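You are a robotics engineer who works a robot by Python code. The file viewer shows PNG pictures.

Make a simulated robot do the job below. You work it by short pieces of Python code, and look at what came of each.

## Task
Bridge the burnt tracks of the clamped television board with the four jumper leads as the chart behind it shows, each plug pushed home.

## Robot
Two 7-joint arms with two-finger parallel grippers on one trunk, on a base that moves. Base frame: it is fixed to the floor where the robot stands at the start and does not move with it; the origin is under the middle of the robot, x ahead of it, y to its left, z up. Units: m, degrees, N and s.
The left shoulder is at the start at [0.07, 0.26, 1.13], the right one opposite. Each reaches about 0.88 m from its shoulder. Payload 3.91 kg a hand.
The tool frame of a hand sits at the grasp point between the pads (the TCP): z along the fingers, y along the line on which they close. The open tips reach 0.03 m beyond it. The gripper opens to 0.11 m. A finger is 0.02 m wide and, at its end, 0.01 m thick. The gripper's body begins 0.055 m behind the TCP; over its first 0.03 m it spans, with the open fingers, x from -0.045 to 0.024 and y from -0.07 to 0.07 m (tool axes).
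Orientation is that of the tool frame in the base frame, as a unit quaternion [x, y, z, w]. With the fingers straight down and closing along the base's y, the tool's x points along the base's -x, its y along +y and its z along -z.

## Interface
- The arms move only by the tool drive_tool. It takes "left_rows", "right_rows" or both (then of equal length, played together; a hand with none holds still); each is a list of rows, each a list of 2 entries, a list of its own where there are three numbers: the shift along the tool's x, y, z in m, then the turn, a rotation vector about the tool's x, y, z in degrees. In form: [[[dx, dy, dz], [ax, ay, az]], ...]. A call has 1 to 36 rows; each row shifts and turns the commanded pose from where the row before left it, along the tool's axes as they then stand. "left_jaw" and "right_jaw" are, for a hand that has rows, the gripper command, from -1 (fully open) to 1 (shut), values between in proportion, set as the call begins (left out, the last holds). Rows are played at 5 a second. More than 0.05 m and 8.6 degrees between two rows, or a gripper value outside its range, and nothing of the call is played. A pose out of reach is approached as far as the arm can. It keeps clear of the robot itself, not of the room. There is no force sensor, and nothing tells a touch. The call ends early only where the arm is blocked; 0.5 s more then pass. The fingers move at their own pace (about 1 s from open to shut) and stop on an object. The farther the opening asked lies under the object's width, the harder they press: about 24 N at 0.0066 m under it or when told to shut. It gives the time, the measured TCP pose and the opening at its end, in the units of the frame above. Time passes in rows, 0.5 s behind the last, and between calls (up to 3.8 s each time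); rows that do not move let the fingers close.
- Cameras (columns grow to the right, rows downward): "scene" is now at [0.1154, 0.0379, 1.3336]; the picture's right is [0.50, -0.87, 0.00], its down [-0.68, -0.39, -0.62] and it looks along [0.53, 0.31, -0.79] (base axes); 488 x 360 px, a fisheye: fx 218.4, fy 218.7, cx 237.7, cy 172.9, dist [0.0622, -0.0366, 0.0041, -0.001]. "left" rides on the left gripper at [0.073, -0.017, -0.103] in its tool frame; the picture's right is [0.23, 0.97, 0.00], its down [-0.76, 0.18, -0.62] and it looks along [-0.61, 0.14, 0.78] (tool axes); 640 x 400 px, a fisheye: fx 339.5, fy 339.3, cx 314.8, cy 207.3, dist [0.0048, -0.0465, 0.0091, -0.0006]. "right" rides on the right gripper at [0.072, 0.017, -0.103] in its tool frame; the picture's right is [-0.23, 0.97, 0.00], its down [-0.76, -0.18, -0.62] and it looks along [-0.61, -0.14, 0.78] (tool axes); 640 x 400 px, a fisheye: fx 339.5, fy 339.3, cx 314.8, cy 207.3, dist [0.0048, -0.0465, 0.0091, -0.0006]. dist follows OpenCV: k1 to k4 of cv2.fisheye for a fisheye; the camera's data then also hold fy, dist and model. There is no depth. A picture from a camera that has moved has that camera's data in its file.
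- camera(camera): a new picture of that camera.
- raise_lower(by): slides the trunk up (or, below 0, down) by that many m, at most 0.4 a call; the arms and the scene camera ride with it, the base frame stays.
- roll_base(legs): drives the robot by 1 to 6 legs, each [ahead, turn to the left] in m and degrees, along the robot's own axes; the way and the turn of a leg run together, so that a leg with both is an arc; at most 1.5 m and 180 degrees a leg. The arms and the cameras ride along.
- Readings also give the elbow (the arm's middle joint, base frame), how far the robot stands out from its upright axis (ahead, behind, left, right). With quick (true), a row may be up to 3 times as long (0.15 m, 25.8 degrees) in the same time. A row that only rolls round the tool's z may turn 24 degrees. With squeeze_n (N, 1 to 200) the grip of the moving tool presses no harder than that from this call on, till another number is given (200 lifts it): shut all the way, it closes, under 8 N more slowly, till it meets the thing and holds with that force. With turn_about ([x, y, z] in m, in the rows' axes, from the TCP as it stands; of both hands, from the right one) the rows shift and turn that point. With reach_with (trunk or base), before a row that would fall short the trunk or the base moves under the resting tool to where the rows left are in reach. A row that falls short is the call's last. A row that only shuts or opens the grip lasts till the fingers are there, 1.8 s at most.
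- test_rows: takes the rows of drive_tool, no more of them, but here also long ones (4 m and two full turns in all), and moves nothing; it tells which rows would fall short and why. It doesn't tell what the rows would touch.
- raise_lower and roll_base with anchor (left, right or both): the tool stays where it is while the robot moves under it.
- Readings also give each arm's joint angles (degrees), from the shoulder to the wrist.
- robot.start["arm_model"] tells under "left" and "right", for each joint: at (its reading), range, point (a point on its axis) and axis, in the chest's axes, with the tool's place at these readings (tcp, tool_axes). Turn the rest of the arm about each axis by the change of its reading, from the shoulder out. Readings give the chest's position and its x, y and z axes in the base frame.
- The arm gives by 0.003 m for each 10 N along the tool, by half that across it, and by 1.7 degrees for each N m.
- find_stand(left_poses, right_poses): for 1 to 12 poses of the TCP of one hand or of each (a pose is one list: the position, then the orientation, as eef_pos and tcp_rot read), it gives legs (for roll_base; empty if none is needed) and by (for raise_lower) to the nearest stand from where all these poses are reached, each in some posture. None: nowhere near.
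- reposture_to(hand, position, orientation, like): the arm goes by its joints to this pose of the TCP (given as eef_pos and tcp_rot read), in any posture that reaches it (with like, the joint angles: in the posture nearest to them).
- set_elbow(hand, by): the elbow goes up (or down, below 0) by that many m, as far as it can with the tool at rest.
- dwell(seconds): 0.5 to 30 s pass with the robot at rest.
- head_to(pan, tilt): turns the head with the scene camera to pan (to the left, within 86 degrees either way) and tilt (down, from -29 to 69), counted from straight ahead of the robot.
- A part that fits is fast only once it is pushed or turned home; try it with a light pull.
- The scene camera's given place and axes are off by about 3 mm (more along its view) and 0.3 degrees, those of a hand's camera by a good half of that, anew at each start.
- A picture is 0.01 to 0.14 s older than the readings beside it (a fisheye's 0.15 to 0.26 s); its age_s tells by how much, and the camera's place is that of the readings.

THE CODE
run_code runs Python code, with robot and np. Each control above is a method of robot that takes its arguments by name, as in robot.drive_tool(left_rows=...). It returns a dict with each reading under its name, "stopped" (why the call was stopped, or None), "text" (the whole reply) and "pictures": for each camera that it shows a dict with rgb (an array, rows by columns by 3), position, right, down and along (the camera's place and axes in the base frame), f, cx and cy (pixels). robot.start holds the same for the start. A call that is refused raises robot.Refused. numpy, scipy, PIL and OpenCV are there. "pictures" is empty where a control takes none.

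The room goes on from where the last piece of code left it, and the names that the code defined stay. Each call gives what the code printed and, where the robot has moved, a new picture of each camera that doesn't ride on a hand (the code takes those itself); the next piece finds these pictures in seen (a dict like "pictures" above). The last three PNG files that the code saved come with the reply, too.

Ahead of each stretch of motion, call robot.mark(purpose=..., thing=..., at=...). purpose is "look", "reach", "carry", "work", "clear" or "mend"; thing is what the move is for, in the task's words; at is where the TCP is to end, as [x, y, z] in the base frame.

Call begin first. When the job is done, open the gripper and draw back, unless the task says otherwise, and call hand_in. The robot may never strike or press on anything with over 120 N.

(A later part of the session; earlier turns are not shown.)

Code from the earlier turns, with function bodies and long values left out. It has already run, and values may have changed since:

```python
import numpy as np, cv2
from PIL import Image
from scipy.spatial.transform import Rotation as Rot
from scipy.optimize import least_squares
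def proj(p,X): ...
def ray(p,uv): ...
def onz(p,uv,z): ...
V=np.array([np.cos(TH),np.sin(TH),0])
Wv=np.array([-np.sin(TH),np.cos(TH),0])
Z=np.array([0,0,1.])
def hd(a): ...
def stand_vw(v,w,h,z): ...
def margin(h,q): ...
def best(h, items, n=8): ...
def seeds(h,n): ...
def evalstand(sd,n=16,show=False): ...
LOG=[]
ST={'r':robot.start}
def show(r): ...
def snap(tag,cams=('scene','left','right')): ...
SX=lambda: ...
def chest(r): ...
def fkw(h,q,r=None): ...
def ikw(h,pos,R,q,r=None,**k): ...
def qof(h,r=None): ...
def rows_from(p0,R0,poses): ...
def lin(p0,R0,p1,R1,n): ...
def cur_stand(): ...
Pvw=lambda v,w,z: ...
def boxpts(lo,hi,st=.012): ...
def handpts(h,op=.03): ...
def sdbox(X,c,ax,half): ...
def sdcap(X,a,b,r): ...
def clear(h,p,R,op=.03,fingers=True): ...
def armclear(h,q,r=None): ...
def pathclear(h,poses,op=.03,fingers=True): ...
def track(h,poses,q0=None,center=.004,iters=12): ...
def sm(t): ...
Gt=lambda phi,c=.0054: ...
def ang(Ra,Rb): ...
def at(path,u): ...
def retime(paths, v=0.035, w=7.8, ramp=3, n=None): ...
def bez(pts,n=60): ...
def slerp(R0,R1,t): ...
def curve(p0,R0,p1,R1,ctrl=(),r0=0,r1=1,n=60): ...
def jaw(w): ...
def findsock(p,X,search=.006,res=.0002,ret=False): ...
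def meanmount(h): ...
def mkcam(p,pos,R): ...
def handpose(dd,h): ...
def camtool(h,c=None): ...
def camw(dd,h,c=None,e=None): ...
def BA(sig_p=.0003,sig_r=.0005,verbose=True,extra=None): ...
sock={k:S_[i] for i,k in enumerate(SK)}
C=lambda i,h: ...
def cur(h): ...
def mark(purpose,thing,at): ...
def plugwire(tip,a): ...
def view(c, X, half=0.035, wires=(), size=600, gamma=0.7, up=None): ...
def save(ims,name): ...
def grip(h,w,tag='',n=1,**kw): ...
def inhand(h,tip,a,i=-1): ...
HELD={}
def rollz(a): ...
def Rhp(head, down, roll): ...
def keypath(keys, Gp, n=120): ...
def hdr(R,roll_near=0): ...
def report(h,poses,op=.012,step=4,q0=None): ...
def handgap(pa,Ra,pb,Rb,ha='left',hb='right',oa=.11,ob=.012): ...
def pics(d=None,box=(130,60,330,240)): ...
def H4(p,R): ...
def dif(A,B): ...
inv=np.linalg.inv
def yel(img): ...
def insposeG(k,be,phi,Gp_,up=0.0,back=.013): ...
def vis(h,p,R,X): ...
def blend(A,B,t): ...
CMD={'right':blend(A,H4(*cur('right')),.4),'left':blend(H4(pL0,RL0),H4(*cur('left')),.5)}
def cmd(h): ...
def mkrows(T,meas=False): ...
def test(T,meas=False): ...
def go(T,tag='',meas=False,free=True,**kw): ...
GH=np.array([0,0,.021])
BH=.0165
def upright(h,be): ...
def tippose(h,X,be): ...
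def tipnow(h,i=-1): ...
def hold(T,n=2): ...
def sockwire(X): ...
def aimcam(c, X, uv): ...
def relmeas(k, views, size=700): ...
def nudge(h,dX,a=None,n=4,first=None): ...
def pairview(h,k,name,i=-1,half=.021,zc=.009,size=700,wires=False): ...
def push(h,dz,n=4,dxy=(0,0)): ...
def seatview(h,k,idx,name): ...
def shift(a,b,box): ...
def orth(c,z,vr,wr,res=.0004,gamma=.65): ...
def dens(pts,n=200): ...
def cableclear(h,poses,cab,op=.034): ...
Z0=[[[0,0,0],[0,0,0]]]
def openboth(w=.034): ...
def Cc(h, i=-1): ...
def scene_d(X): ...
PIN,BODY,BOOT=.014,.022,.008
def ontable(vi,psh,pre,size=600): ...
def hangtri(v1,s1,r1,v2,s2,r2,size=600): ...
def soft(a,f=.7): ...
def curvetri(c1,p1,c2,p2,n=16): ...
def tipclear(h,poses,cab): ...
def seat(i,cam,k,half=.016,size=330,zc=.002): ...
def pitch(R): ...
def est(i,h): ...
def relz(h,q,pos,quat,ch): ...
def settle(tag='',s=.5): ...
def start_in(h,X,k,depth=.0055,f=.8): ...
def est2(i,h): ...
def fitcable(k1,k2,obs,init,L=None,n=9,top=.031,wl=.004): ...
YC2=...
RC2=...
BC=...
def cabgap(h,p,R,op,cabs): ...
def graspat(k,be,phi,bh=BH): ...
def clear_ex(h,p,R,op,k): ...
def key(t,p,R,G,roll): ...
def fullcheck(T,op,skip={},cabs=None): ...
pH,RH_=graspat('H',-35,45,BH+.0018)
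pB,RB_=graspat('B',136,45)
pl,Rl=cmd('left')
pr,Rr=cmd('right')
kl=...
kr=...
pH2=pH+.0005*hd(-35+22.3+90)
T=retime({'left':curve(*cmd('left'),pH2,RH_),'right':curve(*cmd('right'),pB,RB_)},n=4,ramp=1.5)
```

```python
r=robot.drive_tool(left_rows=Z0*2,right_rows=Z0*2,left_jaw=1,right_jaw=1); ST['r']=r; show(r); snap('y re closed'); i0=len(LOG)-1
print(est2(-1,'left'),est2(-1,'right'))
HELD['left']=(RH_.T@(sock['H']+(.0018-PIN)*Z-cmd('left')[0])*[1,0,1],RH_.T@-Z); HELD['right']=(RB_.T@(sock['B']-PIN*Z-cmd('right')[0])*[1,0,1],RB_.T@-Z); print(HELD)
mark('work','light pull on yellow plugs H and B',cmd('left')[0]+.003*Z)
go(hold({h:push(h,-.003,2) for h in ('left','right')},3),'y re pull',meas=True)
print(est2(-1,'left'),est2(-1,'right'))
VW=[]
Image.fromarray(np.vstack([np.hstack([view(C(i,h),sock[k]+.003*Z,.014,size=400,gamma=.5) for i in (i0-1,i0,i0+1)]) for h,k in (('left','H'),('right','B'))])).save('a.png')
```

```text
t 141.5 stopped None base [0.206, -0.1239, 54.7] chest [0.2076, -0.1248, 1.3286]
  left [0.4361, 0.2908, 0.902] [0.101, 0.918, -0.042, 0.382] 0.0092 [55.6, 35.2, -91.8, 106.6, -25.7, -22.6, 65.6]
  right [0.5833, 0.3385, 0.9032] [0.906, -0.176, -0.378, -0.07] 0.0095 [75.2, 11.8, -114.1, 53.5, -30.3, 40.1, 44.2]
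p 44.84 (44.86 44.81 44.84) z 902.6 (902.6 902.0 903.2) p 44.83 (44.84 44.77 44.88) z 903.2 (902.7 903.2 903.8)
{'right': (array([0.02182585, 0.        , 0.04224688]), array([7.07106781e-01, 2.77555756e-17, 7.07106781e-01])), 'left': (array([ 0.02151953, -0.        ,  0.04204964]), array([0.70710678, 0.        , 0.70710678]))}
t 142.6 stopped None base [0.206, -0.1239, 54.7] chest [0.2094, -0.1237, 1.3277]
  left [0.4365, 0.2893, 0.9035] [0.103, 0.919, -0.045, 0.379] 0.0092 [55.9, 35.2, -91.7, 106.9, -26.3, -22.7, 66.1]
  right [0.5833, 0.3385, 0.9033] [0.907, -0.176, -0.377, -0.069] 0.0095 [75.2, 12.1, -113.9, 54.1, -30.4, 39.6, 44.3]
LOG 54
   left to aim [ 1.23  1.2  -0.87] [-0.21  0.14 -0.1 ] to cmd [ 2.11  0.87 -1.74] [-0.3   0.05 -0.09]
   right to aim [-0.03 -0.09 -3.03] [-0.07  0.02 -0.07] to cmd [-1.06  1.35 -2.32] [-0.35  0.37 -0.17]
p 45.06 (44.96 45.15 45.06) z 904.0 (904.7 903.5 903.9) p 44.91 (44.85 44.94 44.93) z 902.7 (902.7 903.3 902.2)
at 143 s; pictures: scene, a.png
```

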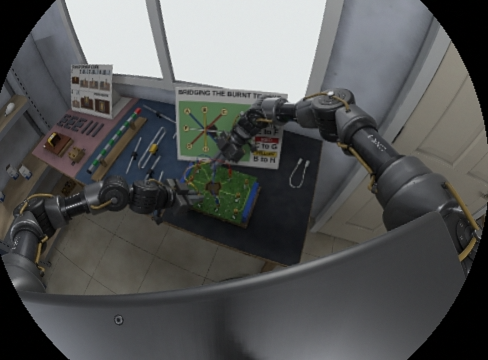

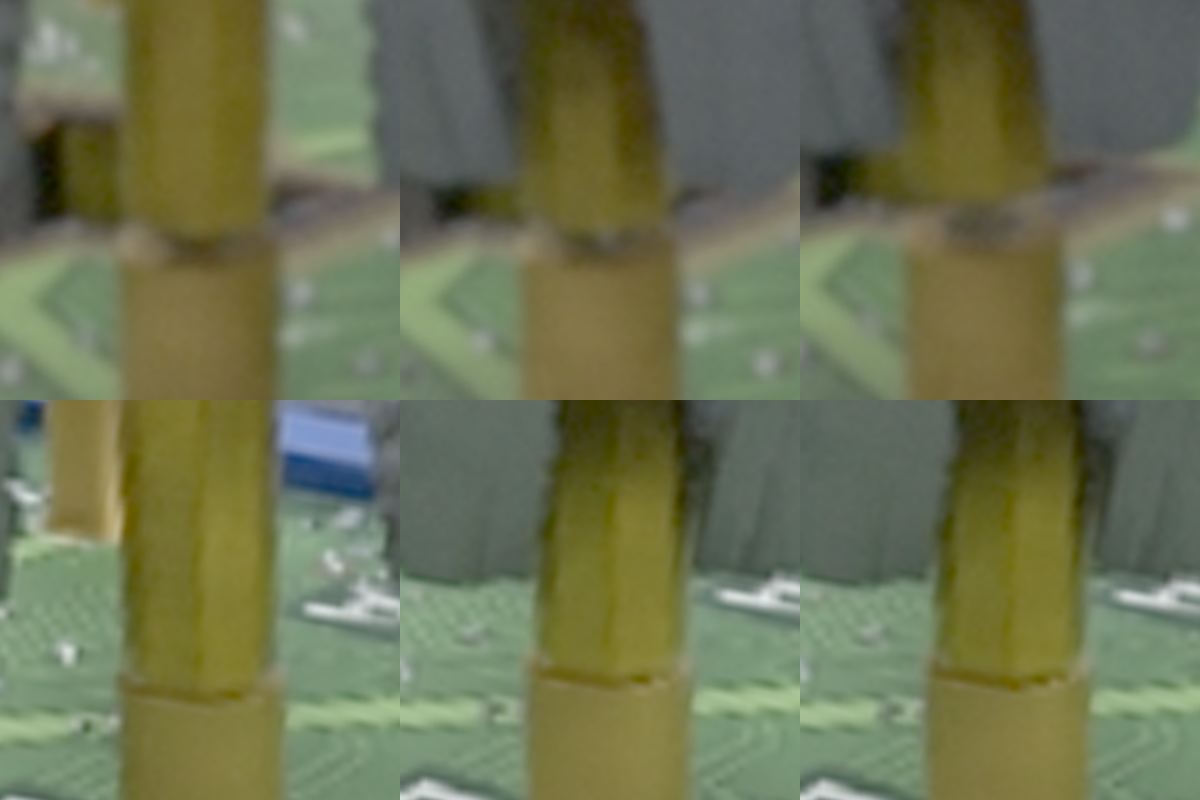

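```python
def pnp_shift(h,i,j,zmax=None):
    # camera motion between two pictures from board features (board plane z=.853)
    c0=C(i,h); g=lambda d:cv2.cvtColor((255*(d[h]['rgb']/255.)**.6).astype(np.uint8),cv2.COLOR_RGB2GRAY)
    a,b_=g(LOG[i]),g(LOG[j]); rgb=LOG[i][h]['rgb'].astype(int)
    green=((rgb[...,1]>rgb[...,0]*1.25)&(rgb[...,1]>rgb[...,2]*1.25)).astype(np.uint8)
    m=cv2.erode(cv2.morphologyEx(green,cv2.MORPH_CLOSE,np.ones((7,7))),np.ones((9,9)))
    p0=cv2.goodFeaturesToTrack(a,300,.01,6,mask=m).reshape(-1,2); X=onz(c0,p0,.853)
    ok=np.array([abs(x@V-.587)<.09 and abs(x@Wv-.065)<.12 for x in X]); p0,X=p0[ok],X[ok]
    p1,s,_=cv2.calcOpticalFlowPyrLK(a,b_,p0.astype(np.float32),None,winSize=(11,11),maxLevel=3); s=s.ravel()>0; p1,X=p1[s],X[s]
    pc,Rc0=handpose(LOG[i],h); G=pc+Rc0@GH
    def res(x):
        Rm=Rot.from_rotvec(x[3:]).as_matrix(); return (proj(c0,(X-G-x[:3])@Rm+G)-p1).ravel()
    o=least_squares(res,np.zeros(6),x_scale=[.001]*3+[.01]*3,loss='cauchy',f_scale=.3)
    print(h,i,j,'n',len(X),'grasp point moved mm',(o.x[:3]*1000).round(2),'rot',np.degrees(o.x[3:]).round(2),'med res',np.median(np.abs(o.fun)).round(2)); return o.x
for h,i,j in [('left',52,53),('left',53,54),('right',52,53),('right',53,54),('left',17,18),('right',17,18),('left',32,33),('right',32,33),('left',49,50),('right',49,50),('left',47,48),('right',47,48)]:
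    try: pnp_shift(h,i,j)
    except Exception as e: print(h,i,j,e)
```

```text
left 52 53 n 137 grasp point moved mm [ 0.02 -0.26  0.05] rot [-0.03  0.03  0.04] med res 0.34
left 53 54 n 122 grasp point moved mm [-0.06  0.01  1.71] rot [-0.15  0.21 -0.11] med res 0.84
right 52 53 n 178 grasp point moved mm [-0.24  0.23 -0.07] rot [-0.35  0.4   0.05] med res 0.17
right 53 54 n 176 grasp point moved mm [ 0.02 -0.04  0.04] rot [-0.06  0.03 -0.07] med res 0.11
left 17 18 n 173 grasp point moved mm [0.27 0.14 0.24] rot [-0.18  0.72 -0.1 ] med res 0.15
right 17 18 n 188 grasp point moved mm [-0.1   0.24  0.08] rot [-0.77 -0.27  0.01] med res 0.11
left 32 33 n 82 grasp point moved mm [0.46 0.15 0.25] rot [-0.24  0.88 -0.13] med res 0.37
right 32 33 n 212 grasp point moved mm [ 0.    0.33 -0.06] rot [-0.75  0.06  0.03] med res 0.15
left 49 50 n 133 grasp point moved mm [ 0.28 -0.15  0.6 ] rot [ 0.21  0.68 -0.01] med res 0.14
right 49 50 n 152 grasp point moved mm [-0.04  0.36  0.23] rot [-1.37 -0.42  0.39] med res 0.2
left 47 48 n 140 grasp point moved mm [-0.68  0.62 -5.83] rot [-0.01 -0.19  0.01] med res 0.22
right 47 48 n 209 grasp point moved mm [ 0.54 -0.53 -5.12] rot [ 0.22 -0.05 -0.14] med res 0.26
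at 143 s; pictures: none, as the robot has not moved
```

```python
snap('y re pull b'); print(LOG[-1]['r']['clock'],LOG[-1]['left'].get('age_s'),LOG[-2]['left'].get('age_s'))
pnp_shift('left',53,55); pnp_shift('right',53,55); pnp_shift('left',52,55)
VW=[]
Image.fromarray(np.vstack([np.hstack([view(C(i,cam),sock['H']+.003*Z,.012,size=300,gamma=.5) for i in (15,16,17,18)]) for cam in ('left','right')]+[np.hstack([view(C(i,'right'),sock['H']+.003*Z,.012,size=300,gamma=.5) for i in (52,53,54,55)])])).save('a.png')
```

```text
142.6 0.237 0.237
left 53 55 n 124 grasp point moved mm [-0.08  0.03  1.74] rot [-0.18  0.21 -0.12] med res 0.46
right 53 55 n 164 grasp point moved mm [ 0.06 -0.04  0.04] rot [-0.06  0.05 -0.07] med res 0.21
left 52 55 n 137 grasp point moved mm [ 0.12 -0.18  1.68] rot [-0.2   0.23 -0.16] med res 0.45
at 143 s; pictures: a.png
```

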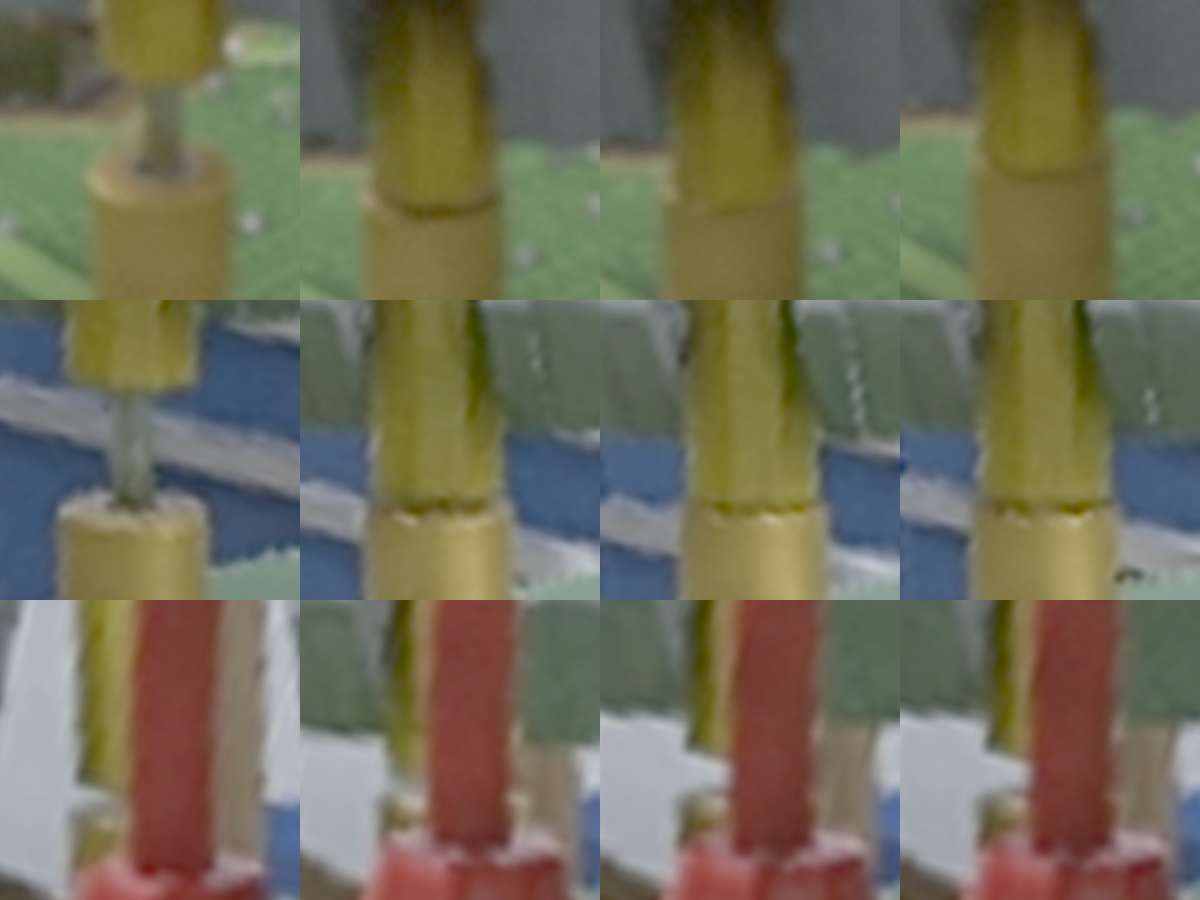

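```python
pr,Rr=cmd('right')
Lp=push('left',-.019,6); Rp=retime({'right':curve(pr,Rr,pB-.037*RB_[:,2],RB_)},n=4,ramp=1.5)['right']
rows={'left_rows':rows_from(*cur('left'),Lp+[Lp[-1]]*4),'right_rows':rows_from(pr,Rr,[(pr,Rr)]*4+Rp+[Rp[-1]]*2)}
print(robot.test_rows(**rows)['text'])
mark('mend','yellow plug H: lift clear to press it home again',Lp[-1][0])
relL=inv(H4(*cur('left')))@H4(*Lp[-1])
r=robot.drive_tool(**rows,right_jaw=jaw(.026)); ST['r']=r; show(r); snap('y re lifted'); print('LOG',len(LOG)-1)
CMD['left']=CMD['left']@relL; CMD['right']=H4(*Rp[-1])
for h in ('left','right'): print(h,dif(H4(*cur(h)),CMD[h]),est2(-1,h))
VW=[]; pairview('left','H','l.png',zc=.012); print(tipnow('left')[0]-sock['H'])
save([view(C(-1,'right'),sock[k]+.004*Z,.016,size=400,gamma=.55) for k in 'BCJ']+[view(C(-1,'left'),sock['G']+.004*Z,.016,size=400,gamma=.55)],'a.png')
```

```text
every row is in reach
t 144.9 stopped None base [0.206, -0.1239, 54.7] chest [0.2079, -0.1267, 1.3264]
  left [0.4357, 0.291, 0.9253] [0.102, 0.918, -0.043, 0.381] 0.0092 [58.6, 36.0, -91.9, 110.0, -28.1, -23.6, 69.5]
  right [0.6091, 0.3274, 0.931] [0.907, -0.173, -0.377, -0.069] 0.026 [78.4, 15.7, -113.7, 57.4, -32.4, 41.2, 43.5]
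LOG 56
left (array([-0.24,  0.12, -0.36]), array([-0.12,  0.  , -0.01])) p 44.92 (44.95 44.91 44.90) z 925.1 (925.1 925.3 925.0)
right (array([ 1.08, -0.58,  2.38]), array([-0.25,  0.2 ,  0.23])) p 44.92 (44.91 44.92 44.94) z 930.2 (930.6 931.0 929.1)
[-0.00011049  0.00045224  0.00944847]
at 145 s; pictures: scene, l.png, a.png
```

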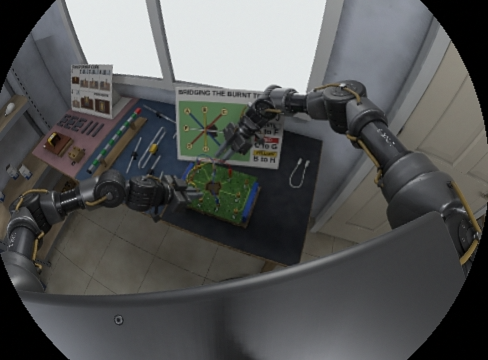

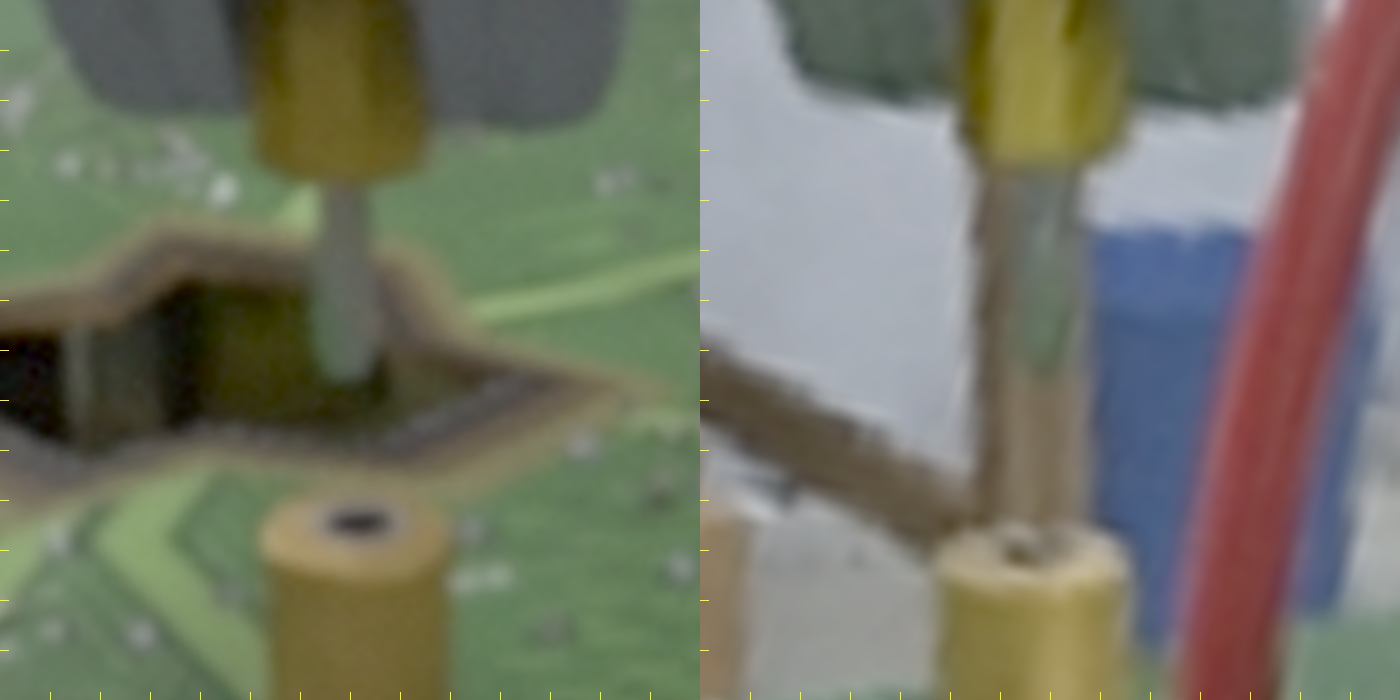

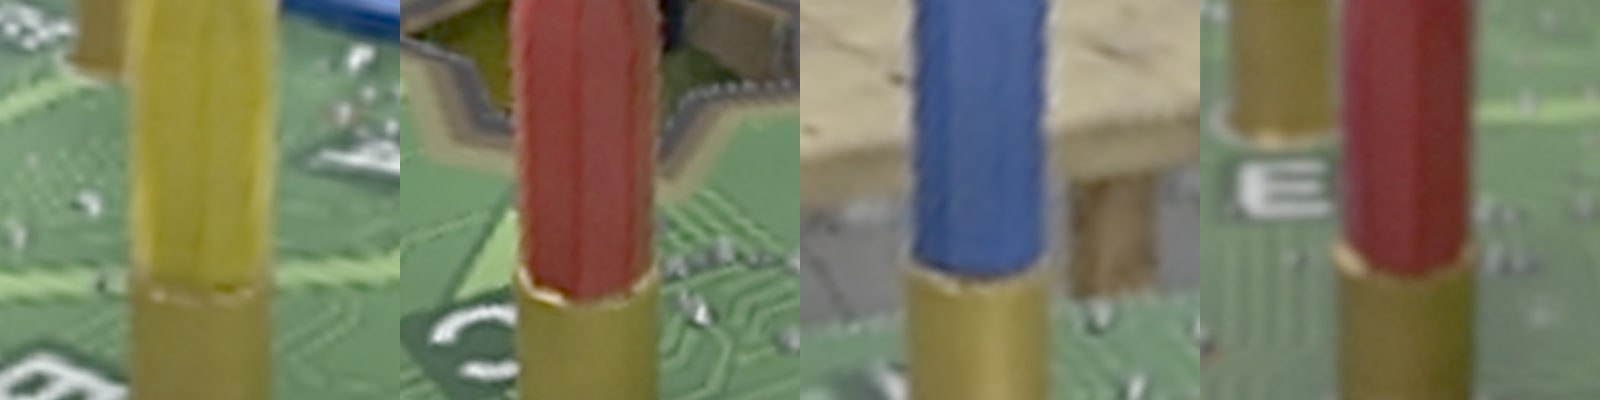

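```python
X,a=relmeas('H',[(0,(357,523),(343,383),None),(1,(1033,553),(1041,376),None)])
dX=-.0007*hd(-35+22.3+90)
p0,R0=cur('left'); Lp=[(p0+dX*a_-.0155*b_*Z,R0) for a_,b_ in [(.6,.12),(1,.38),(1,.66),(1,.88),(1,1)]]
mark('work','yellow plug into socket H',Lp[-1][0])
go(hold({'left':Lp},2),'H in1',meas=True); print(est2(-1,'left'))
VW=[]; pairview('left','H','l.png')
```

```text
H tip-socket mm [-1.92  0.83 10.53] res [ 1.3 -0.1  1.3  0.1] axis None
t 146.4 stopped None base [0.206, -0.1239, 54.7] chest [0.2078, -0.1264, 1.3264]
  left [0.4364, 0.29, 0.9111] [0.102, 0.918, -0.042, 0.382] 0.0092 [56.8, 35.5, -92.2, 108.0, -26.2, -23.2, 67.0]
  right [0.6089, 0.3277, 0.9309] [0.907, -0.172, -0.377, -0.068] 0.026 [78.4, 15.7, -113.7, 57.4, -32.4, 41.2, 43.5]
LOG 57
   left to aim [1.11 0.51 2.11] [ 0.08 -0.1   0.09] to cmd [0.87 0.59 1.74] [-0.04 -0.1   0.08]
p 44.84 (44.87 44.82 44.82) z 910.8 (911.7 911.1 909.6)
at 146 s; pictures: scene, l.png
```

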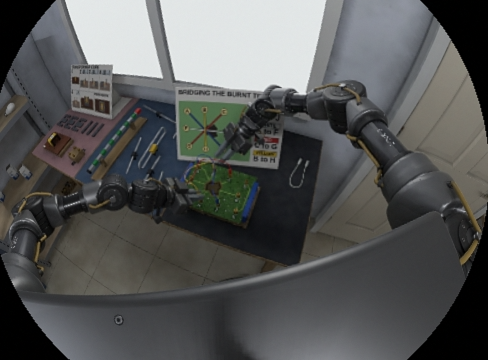

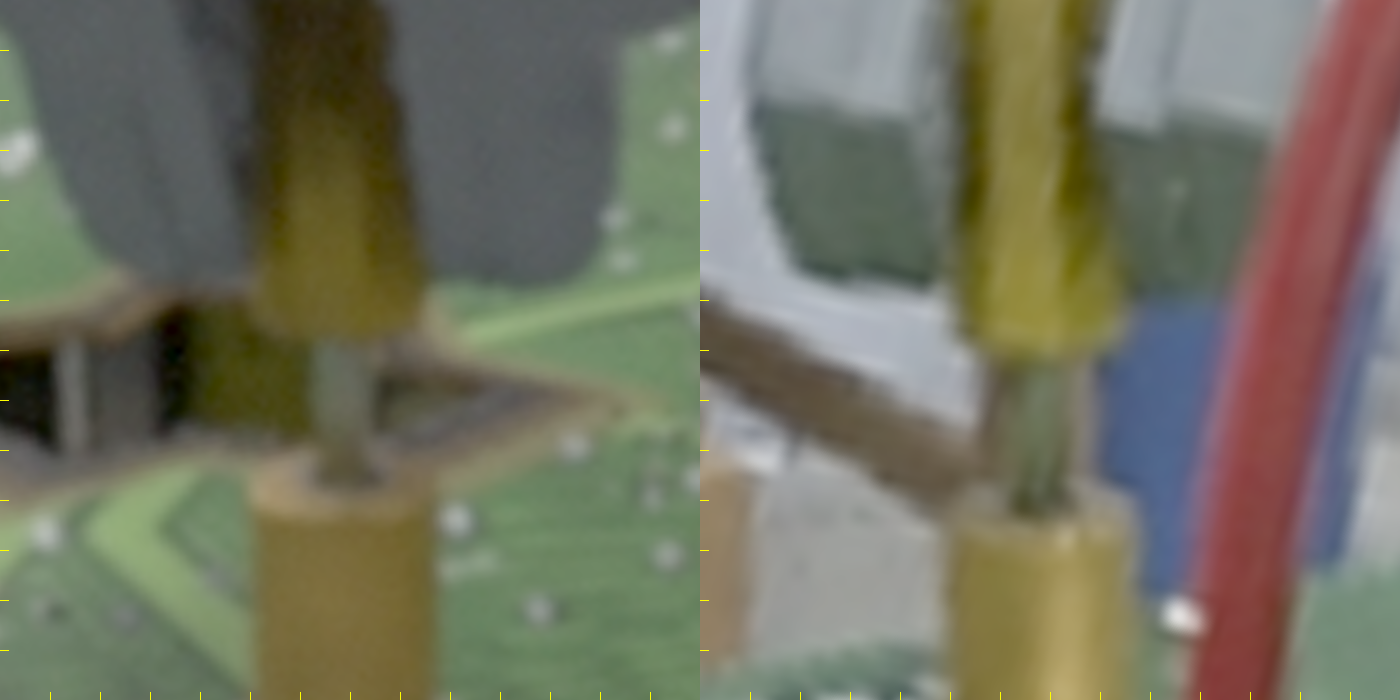

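```python
mark('work','press yellow plug H home and try it with a light pull',cur('left')[0]-.009*Z)
go(hold({'left':push('left',.0155,6)},2),'H in2',meas=True); print(est2(-1,'left'))
go(hold({'left':push('left',-.0097,4)},4),'H pull',meas=True); print(est2(-1,'left'))
n=len(LOG); pnp_shift('left',n-2,n-1); pnp_shift('left',52,n-2); pnp_shift('left',52,n-1)
VW=[]; seatview('left','H',[n-2,n-1],'a.png')
```

```text
t 148.1 stopped None base [0.206, -0.1239, 54.7] chest [0.2077, -0.1271, 1.3264]
  left [0.4358, 0.2894, 0.8995] [0.101, 0.916, -0.04, 0.387] 0.0092 [55.1, 35.5, -92.2, 106.5, -24.1, -22.5, 64.4]
  right [0.6088, 0.3272, 0.9311] [0.907, -0.172, -0.377, -0.068] 0.026 [78.4, 15.7, -113.7, 57.4, -32.4, 41.2, 43.5]
LOG 58
   left to aim [-0.51 -0.15  4.15] [ 0.09 -0.81  0.01] to cmd [0.38 0.43 5.89] [ 0.05 -0.9   0.09]
p 44.18 (44.10 44.22 44.21) z 899.5 (900.3 899.5 898.8)
t 149.8 stopped None base [0.206, -0.1239, 54.7] chest [0.2096, -0.1233, 1.3274]
  left [0.4356, 0.2893, 0.901] [0.103, 0.918, -0.042, 0.381] 0.0092 [55.5, 35.3, -92.1, 106.9, -25.2, -23.0, 65.4]
  right [0.609, 0.3294, 0.9298] [0.907, -0.173, -0.377, -0.068] 0.026 [78.5, 15.8, -113.7, 57.4, -32.4, 41.2, 43.6]
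LOG 59
   left to aim [-0.17 -0.26 -9.19] [-0.03  0.82  0.11] to cmd [ 0.06  0.16 -3.3 ] [ 0.02 -0.08  0.2 ]
p 44.88 (44.89 44.93 44.83) z 900.9 (900.8 901.0 900.8)
left 58 59 n 111 grasp point moved mm [ 0.47 -0.02  0.44] rot [-0.03  0.69  0.03] med res 0.34
left 52 58 n 138 grasp point moved mm [-0.35 -0.47 -1.99] rot [ 0.02 -0.69  0.08] med res 0.64
left 52 59 n 138 grasp point moved mm [-0.17 -0.55 -1.5 ] rot [ 0.11 -0.08  0.12] med res 2.81
at 150 s; pictures: scene, a.png
```

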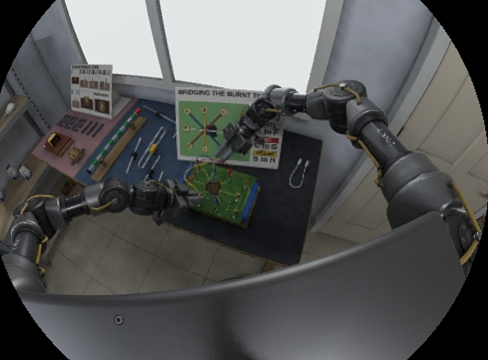

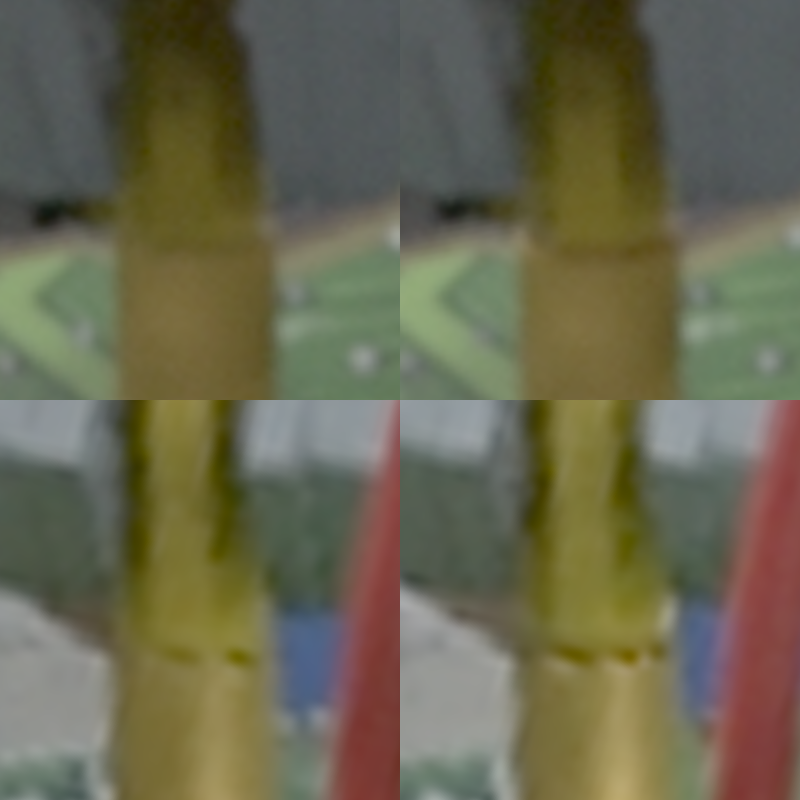

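```python
go(hold({'left':push('left',-.0013,1)},3),'H pull2',meas=True); print(est2(-1,'left'))
n=len(LOG); pnp_shift('left',n-2,n-1); pnp_shift('left',n-3,n-1)
VW=[]; seatview('left','H',[n-3,n-2,n-1],'a.png')
```

```text
t 150.7 stopped None base [0.206, -0.1239, 54.7] chest [0.2095, -0.1233, 1.3274]
  left [0.4353, 0.2904, 0.9017] [0.103, 0.918, -0.042, 0.381] 0.0092 [55.6, 35.3, -92.0, 107.1, -25.4, -23.1, 65.6]
  right [0.6088, 0.3294, 0.9297] [0.907, -0.173, -0.377, -0.068] 0.026 [78.4, 15.7, -113.7, 57.4, -32.4, 41.2, 43.5]
LOG 60
   left to aim [0.78 0.42 0.25] [ 0.1   0.02 -0.1 ] to cmd [ 0.83  0.57 -3.05] [ 0.11 -0.07  0.1 ]
p 44.89 (44.93 44.93 44.81) z 902.1 (902.4 901.7 902.3)
left 59 60 n 120 grasp point moved mm [-0.01 -0.04  1.43] rot [0.08 0.04 0.02] med res 0.32
left 58 60 n 111 grasp point moved mm [ 0.23 -0.06  1.99] rot [0.04 0.75 0.05] med res 0.63
at 151 s; pictures: scene, a.png
```

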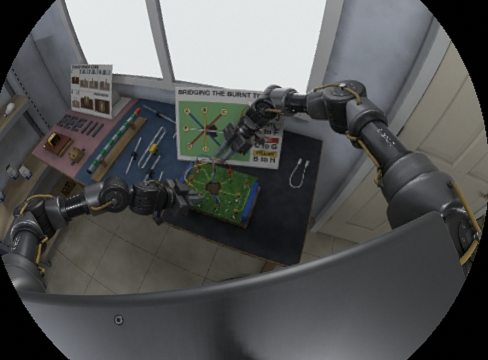

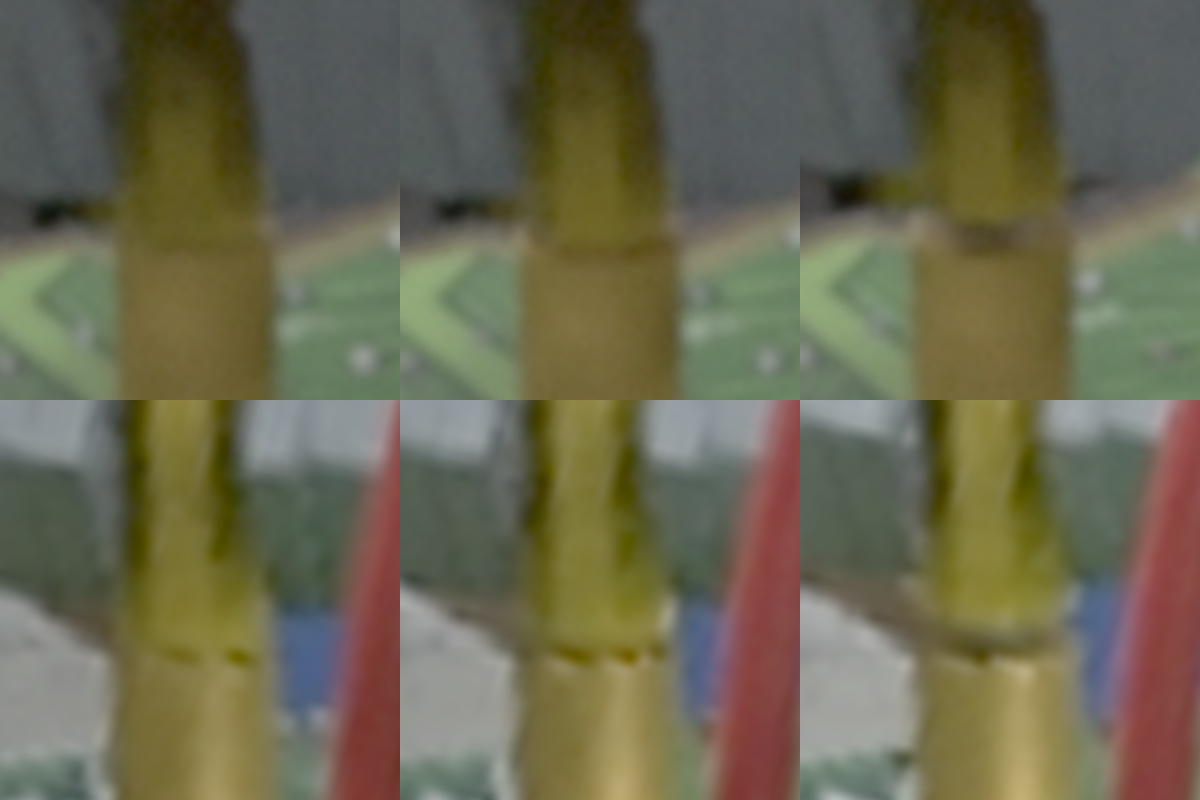

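```python
def pose_rel(h,i,j,verbose=True):
    c0=C(i,h); g=lambda d:cv2.cvtColor((255*(d[h]['rgb']/255.)**.6).astype(np.uint8),cv2.COLOR_RGB2GRAY)
    a,b_=g(LOG[i]),g(LOG[j])
    def gm(k):
        rgb=LOG[k][h]['rgb'].astype(int); green=((rgb[...,1]>rgb[...,0]*1.25)&(rgb[...,1]>rgb[...,2]*1.25)).astype(np.uint8)
        return cv2.erode(cv2.morphologyEx(green,cv2.MORPH_CLOSE,np.ones((7,7))),np.ones((9,9)))
    pc,R0=handpose(LOG[i],h); G=pc+R0@GH; pj,Rj=handpose(LOG[j],h)
    x=np.r_[pj+Rj@GH-G,Rot.from_matrix(Rj@R0.T).as_rotvec()]
    uu,vv=np.meshgrid(np.arange(640),np.arange(400)); dv=ray(c0,np.c_[uu.ravel(),vv.ravel()].astype(float)); t=(.853-c0['position'][2])/np.minimum(dv[:,2],-1e-3); XA=c0['position']+dv*t[:,None]
    inb=((np.abs(XA@V-.587)<.09)&(np.abs(XA@Wv-.065)<.12)).reshape(400,640)
    fw=lambda X,x: proj(c0,(X-G-x[:3])@Rot.from_rotvec(x[3:]).as_matrix()+G)
    for it in range(3):
        uv=fw(XA,x).reshape(400,640,2).astype(np.float32); bw=cv2.remap(b_,uv[...,0],uv[...,1],cv2.INTER_CUBIC); m=gm(i)*cv2.remap(gm(j),uv[...,0],uv[...,1],cv2.INTER_NEAREST)*inb
        k_=m>0; bw=np.clip((bw-bw[k_].mean())*a[k_].std()/bw[k_].std()+a[k_].mean(),0,255).astype(np.uint8)
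        p0=cv2.goodFeaturesToTrack(a,300,.02,5,mask=m.astype(np.uint8)).reshape(-1,2)
        p1,s,_=cv2.calcOpticalFlowPyrLK(a,bw,p0,None,winSize=(11,11),maxLevel=2 if it==0 else 0); s=s.ravel()>0
        X=onz(c0,p0[s],.853); q=fw(onz(c0,p1[s],.853),x)
        o=least_squares(lambda y:(fw(X,y)-q).ravel(),x,x_scale=[.001]*3+[.01]*3,loss='cauchy',f_scale=.25); x=o.x
    Rr_=np.degrees(R0.T@x[3:]); hz=R0[:,2]*[1,1,0]; hz/=np.linalg.norm(hz)
    if verbose: print(h,i,j,LOG[j]['tag'],'n',len(X),'fwd,left,up mm',(np.array([x[:3]@hz,x[:3]@np.cross(Z,hz),x[2]])*1000).round(2),'rot roll,pitch,yaw',np.degrees([x[3:]@hz,x[3:]@np.cross(Z,hz),x[5]]).round(2),'res',np.median(np.abs(o.fun)).round(2))
    return x
for j in (51,53,54,56,57,58,59,60): pose_rel('left',52,j)
for j in (51,53,54,56): pose_rel('right',52,j)
for j in (48,49,50): pose_rel('left',47,j)
for j in (48,49,50): pose_rel('right',47,j)
for j in (31,32,33): pose_rel('left',30,j)
for j in (31,32,33): pose_rel('right',30,j)
for j in (15,16,17,18): pose_rel('left',14,j)
for j in (15,16,17,18): pose_rel('right',14,j)
```

```text
left 52 51 y re pre n 117 fwd,left,up mm [-25.83  -1.15  25.65] rot roll,pitch,yaw [0.07 0.12 0.05] res 0.41
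left 52 53 y re closed n 116 fwd,left,up mm [ 0.05 -0.25  0.01] rot roll,pitch,yaw [-0.01  0.02  0.03] res 0.24
left 52 54 y re pull n 123 fwd,left,up mm [ 0.13 -0.11  1.7 ] rot roll,pitch,yaw [-0.27  0.18 -0.17] res 0.29
left 52 56 y re lifted n 125 fwd,left,up mm [-0.87  0.39 22.67] rot roll,pitch,yaw [-0.06  0.2   0.07] res 0.35
left 52 57 H in1 n 121 fwd,left,up mm [-0.05 -0.42  8.84] rot roll,pitch,yaw [ 0.03 -0.01  0.12] res 0.33
left 52 58 H in2 n 107 fwd,left,up mm [-0.26 -0.53 -2.05] rot roll,pitch,yaw [ 0.2 -0.7  0.1] res 0.34
left 52 59 H pull n 106 fwd,left,up mm [-0.04 -0.54 -1.55] rot roll,pitch,yaw [0.02 0.06 0.1 ] res 0.35
left 52 60 H pull2 n 117 fwd,left,up mm [-0.04 -0.6  -0.06] rot roll,pitch,yaw [0.11 0.07 0.12] res 0.37
right 52 51 y re pre n 161 fwd,left,up mm [-25.87  -0.33  22.34] rot roll,pitch,yaw [ 0.01 -0.03  0.04] res 0.15
right 52 53 y re closed n 160 fwd,left,up mm [ 0.29 -0.13 -0.07] rot roll,pitch,yaw [ 0.48 -0.26  0.04] res 0.14
right 52 54 y re pull n 165 fwd,left,up mm [ 0.28 -0.09 -0.01] rot roll,pitch,yaw [ 0.53 -0.26 -0.03] res 0.14
right 52 56 y re lifted n 153 fwd,left,up mm [-26.56   0.25  26.73] rot roll,pitch,yaw [ 0.49 -0.18  0.37] res 0.16
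left 47 48 b in1 n 118 fwd,left,up mm [-1.02 -0.08 -5.72] rot roll,pitch,yaw [ 0.17 -0.11  0.05] res 0.11
left 47 49 b in2 n 109 fwd,left,up mm [ -1.04  -0.06 -15.69] rot roll,pitch,yaw [ 0.37 -0.36  0.07] res 0.13
left 47 50 b pull n 103 fwd,left,up mm [ -0.6   -0.05 -15.13] rot roll,pitch,yaw [0.02 0.19 0.04] res 0.13
right 47 48 b in1 n 192 fwd,left,up mm [-0.82  0.01 -5.07] rot roll,pitch,yaw [-0.18 -0.14 -0.12] res 0.12
right 47 49 b in2 n 156 fwd,left,up mm [ -1.02   0.1  -14.71] rot roll,pitch,yaw [-0.46 -0.84 -0.27] res 0.22
right 47 50 b pull n 170 fwd,left,up mm [ -0.7   -0.14 -14.5 ] rot roll,pitch,yaw [0.22 0.4  0.12] res 0.15
left 30 31 r in1 n 72 fwd,left,up mm [-0.08  0.06 -4.02] rot roll,pitch,yaw [ 0.   -0.33 -0.12] res 0.22
left 30 32 r in2 n 69 fwd,left,up mm [ -0.37  -0.   -10.83] rot roll,pitch,yaw [ 0.04 -0.83  0.02] res 0.17
left 30 33 r pull n 67 fwd,left,up mm [ -0.08   0.18 -10.67] rot roll,pitch,yaw [-0.14  0.05 -0.09] res 0.21
right 30 31 r in1 n 201 fwd,left,up mm [ 0.64  0.19 -5.22] rot roll,pitch,yaw [0.14 0.01 0.07] res 0.1
right 30 32 r in2 n 184 fwd,left,up mm [  0.61   0.31 -14.4 ] rot roll,pitch,yaw [-0.17 -0.38  0.04] res 0.1
right 30 33 r pull n 187 fwd,left,up mm [  0.83   0.17 -14.46] rot roll,pitch,yaw [0.2  0.27 0.04] res 0.12
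left 14 15 y in1 n 166 fwd,left,up mm [ 0.86  0.11 -3.74] rot roll,pitch,yaw [0.07 0.08 0.05] res 0.18
left 14 16 y in2 n 151 fwd,left,up mm [  0.65   0.08 -13.16] rot roll,pitch,yaw [ 0.16 -0.37 -0.06] res 0.27
left 14 17 y in3 n 151 fwd,left,up mm [  0.68   0.03 -14.01] rot roll,pitch,yaw [ 0.29 -0.37 -0.03] res 0.23
left 14 18 y pull n 152 fwd,left,up mm [  0.91   0.31 -13.79] rot roll,pitch,yaw [-0.21  0.16 -0.09] res 0.23
right 14 15 y in1 n 142 fwd,left,up mm [-0.75 -0.38 -5.36] rot roll,pitch,yaw [-0.02 -0.09 -0.  ] res 0.09
right 14 16 y in2 n 128 fwd,left,up mm [ -0.9   -0.2  -13.39] rot roll,pitch,yaw [-0.56 -0.68 -0.2 ] res 0.14
right 14 17 y in3 n 123 fwd,left,up mm [ -0.77  -0.22 -15.13] rot roll,pitch,yaw [-0.56 -0.66 -0.15] res 0.13
right 14 18 y pull n 120 fwd,left,up mm [ -0.53  -0.31 -15.06] rot roll,pitch,yaw [-0.28  0.12 -0.17] res 0.11
at 151 s; pictures: none, as the robot has not moved
```

```python
mark('mend','yellow plug H: lift clear to press it home again',cur('left')[0]+.022*Z)
go(hold({'left':push('left',-.020,6)},2),'H lifted2',meas=True); print(est2(-1,'left'))
pose_rel('left',52,len(LOG)-1); pose_rel('left',56,len(LOG)-1)
VW=[]; pairview('left','H','l.png',zc=.012)
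```

```text
t 152.4 stopped None base [0.2059, -0.1239, 54.7] chest [0.2081, -0.1241, 1.3273]
  left [0.4353, 0.2885, 0.9246] [0.103, 0.918, -0.043, 0.381] 0.0092 [57.9, 36.0, -91.0, 110.0, -28.6, -23.9, 69.2]
  right [0.6079, 0.328, 0.9299] [0.907, -0.172, -0.377, -0.068] 0.026 [78.4, 15.7, -113.7, 57.4, -32.4, 41.2, 43.5]
LOG 61
   left to aim [-0.4  -1.35  4.83] [-0.14 -0.05 -0.09] to cmd [ 0.41 -0.82  1.77] [-0.03 -0.11  0.01]
p 44.89 (44.85 44.92 44.91) z 925.7 (927.2 924.6 925.2)
left 52 61 H lifted2 n 126 fwd,left,up mm [-0.66 -0.64 22.89] rot roll,pitch,yaw [-0.    0.25  0.08] res 0.39
left 56 61 H lifted2 n 140 fwd,left,up mm [ 0.25 -0.95  0.14] rot roll,pitch,yaw [ 0.02  0.03 -0.01] res 0.17
at 152 s; pictures: scene, l.png
```

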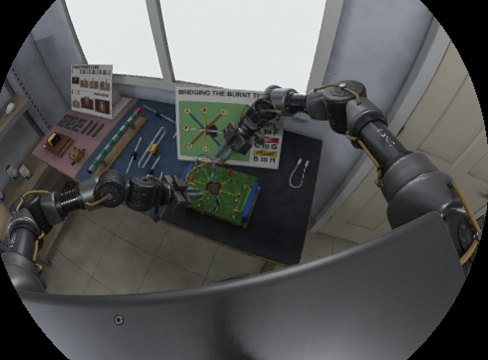

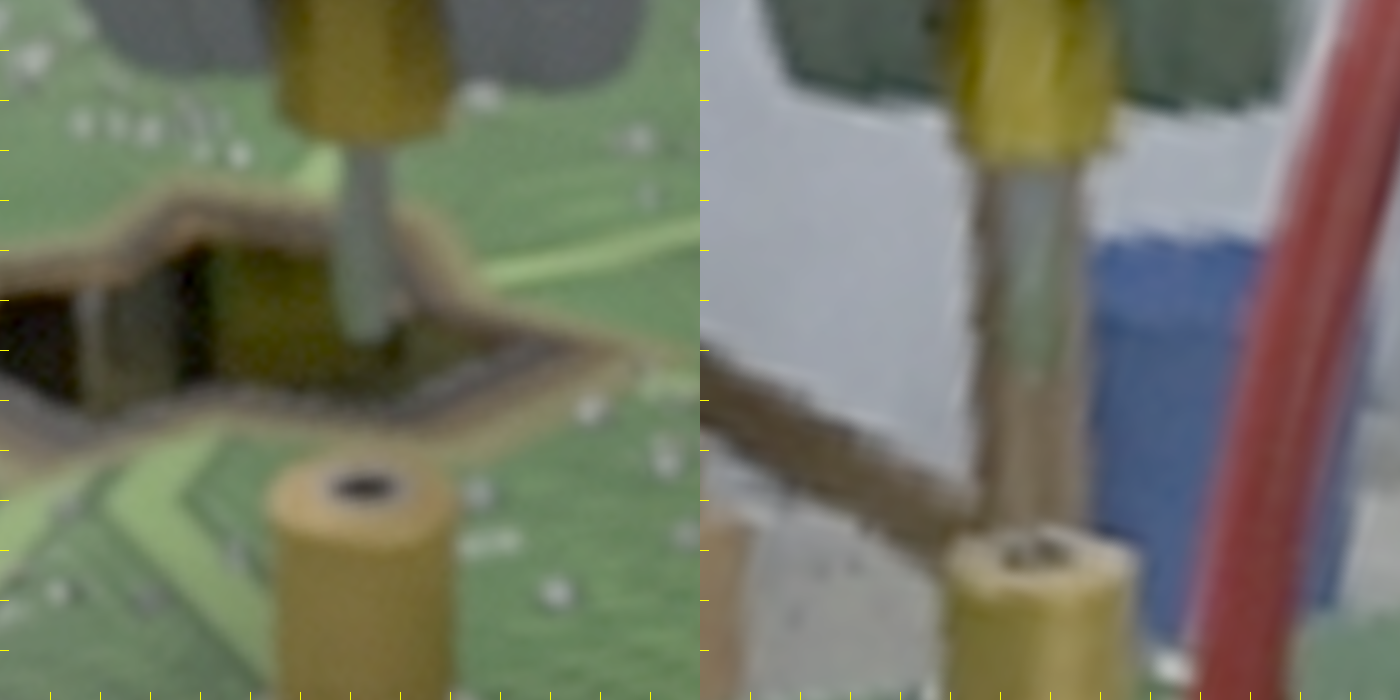

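```python
p0,R0=cur('left'); Lp=[(p0-d_*.001*Z,R0) for d_ in (2.5,6.5,10,13.5,17.5,22,26.5,30.5,33,34)]
mark('work','press yellow plug H home and try it with a light pull',p0-.024*Z)
go(hold({'left':Lp},3),'H in3',meas=True); print(est2(-1,'left'))
pose_rel('left',52,len(LOG)-1); pose_rel('left',58,len(LOG)-1)
VW=[]; seatview('left','H',[58,len(LOG)-1],'a.png')
```

```text
t 155.1 stopped None base [0.206, -0.1239, 54.7] chest [0.2065, -0.125, 1.3287]
  left [0.435, 0.2887, 0.9006] [0.101, 0.915, -0.039, 0.389] 0.0092 [55.1, 35.4, -92.5, 106.3, -23.7, -22.5, 64.2]
  right [0.6079, 0.3264, 0.931] [0.907, -0.172, -0.377, -0.069] 0.026 [78.3, 15.6, -113.7, 57.2, -32.3, 41.2, 43.5]
LOG 62
   left to aim [0.54 0.38 7.4 ] [ 0.25 -0.84  0.22] to cmd [ 1.01 -0.46  9.18] [ 0.22 -0.96  0.23]
p 44.07 (44.08 43.98 44.15) z 900.4 (900.6 900.6 900.0)
left 52 62 H in3 n 110 fwd,left,up mm [-0.27 -0.7  -2.04] rot roll,pitch,yaw [ 0.36 -0.83  0.17] res 0.28
left 58 62 H in3 n 98 fwd,left,up mm [ 0.06 -0.1  -0.07] rot roll,pitch,yaw [ 0.1  -0.1   0.04] res 0.16
at 155 s; pictures: scene, a.png
```

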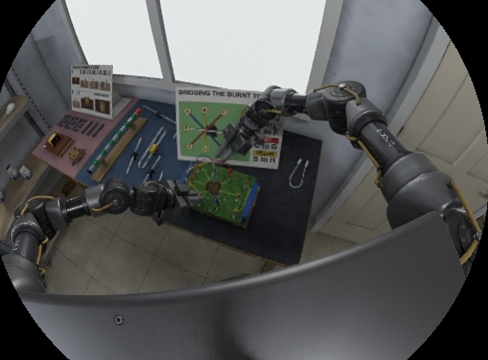

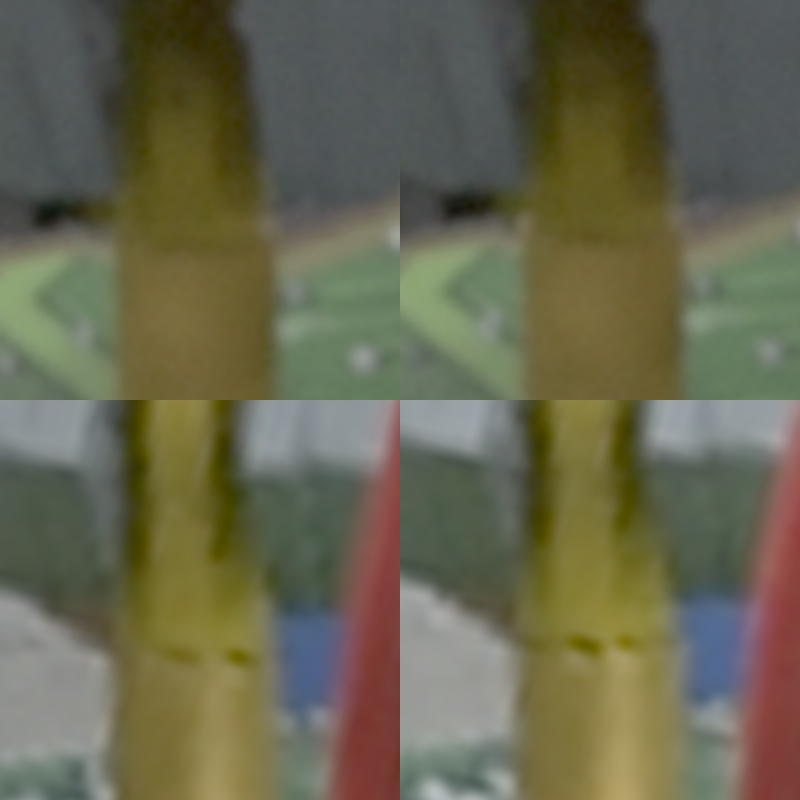

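```python
go(hold({'left':push('left',-.014,5)},4),'H pull3',meas=True); print(est2(-1,'left'))
n=len(LOG); pose_rel('left',52,n-1); pose_rel('left',n-2,n-1)
VW=[]; seatview('left','H',[59,n-2,n-1],'a.png')
```

```text
t 157.0 stopped None base [0.206, -0.1239, 54.7] chest [0.2086, -0.1242, 1.3283]
  left [0.4354, 0.2893, 0.9024] [0.102, 0.918, -0.042, 0.38] 0.0091 [55.9, 35.1, -92.2, 106.9, -25.6, -23.0, 65.9]
  right [0.6086, 0.3286, 0.9301] [0.907, -0.173, -0.377, -0.068] 0.026 [78.3, 15.7, -113.7, 57.3, -32.3, 41.2, 43.5]
LOG 63
   left to aim [  0.19   1.41 -11.32] [-0.26  1.08 -0.14] to cmd [ 0.97  0.89 -2.14] [-0.04  0.12  0.09]
p 45.02 (45.08 45.03 44.95) z 903.0 (903.3 902.4 903.4)
left 52 63 H pull3 n 115 fwd,left,up mm [ 0.22 -0.5   0.58] rot roll,pitch,yaw [-0.05  0.25  0.02] res 0.34
left 62 63 H pull3 n 123 fwd,left,up mm [0.36 0.14 2.73] rot roll,pitch,yaw [-0.33  1.08 -0.06] res 0.35
at 157 s; pictures: scene, a.png
```

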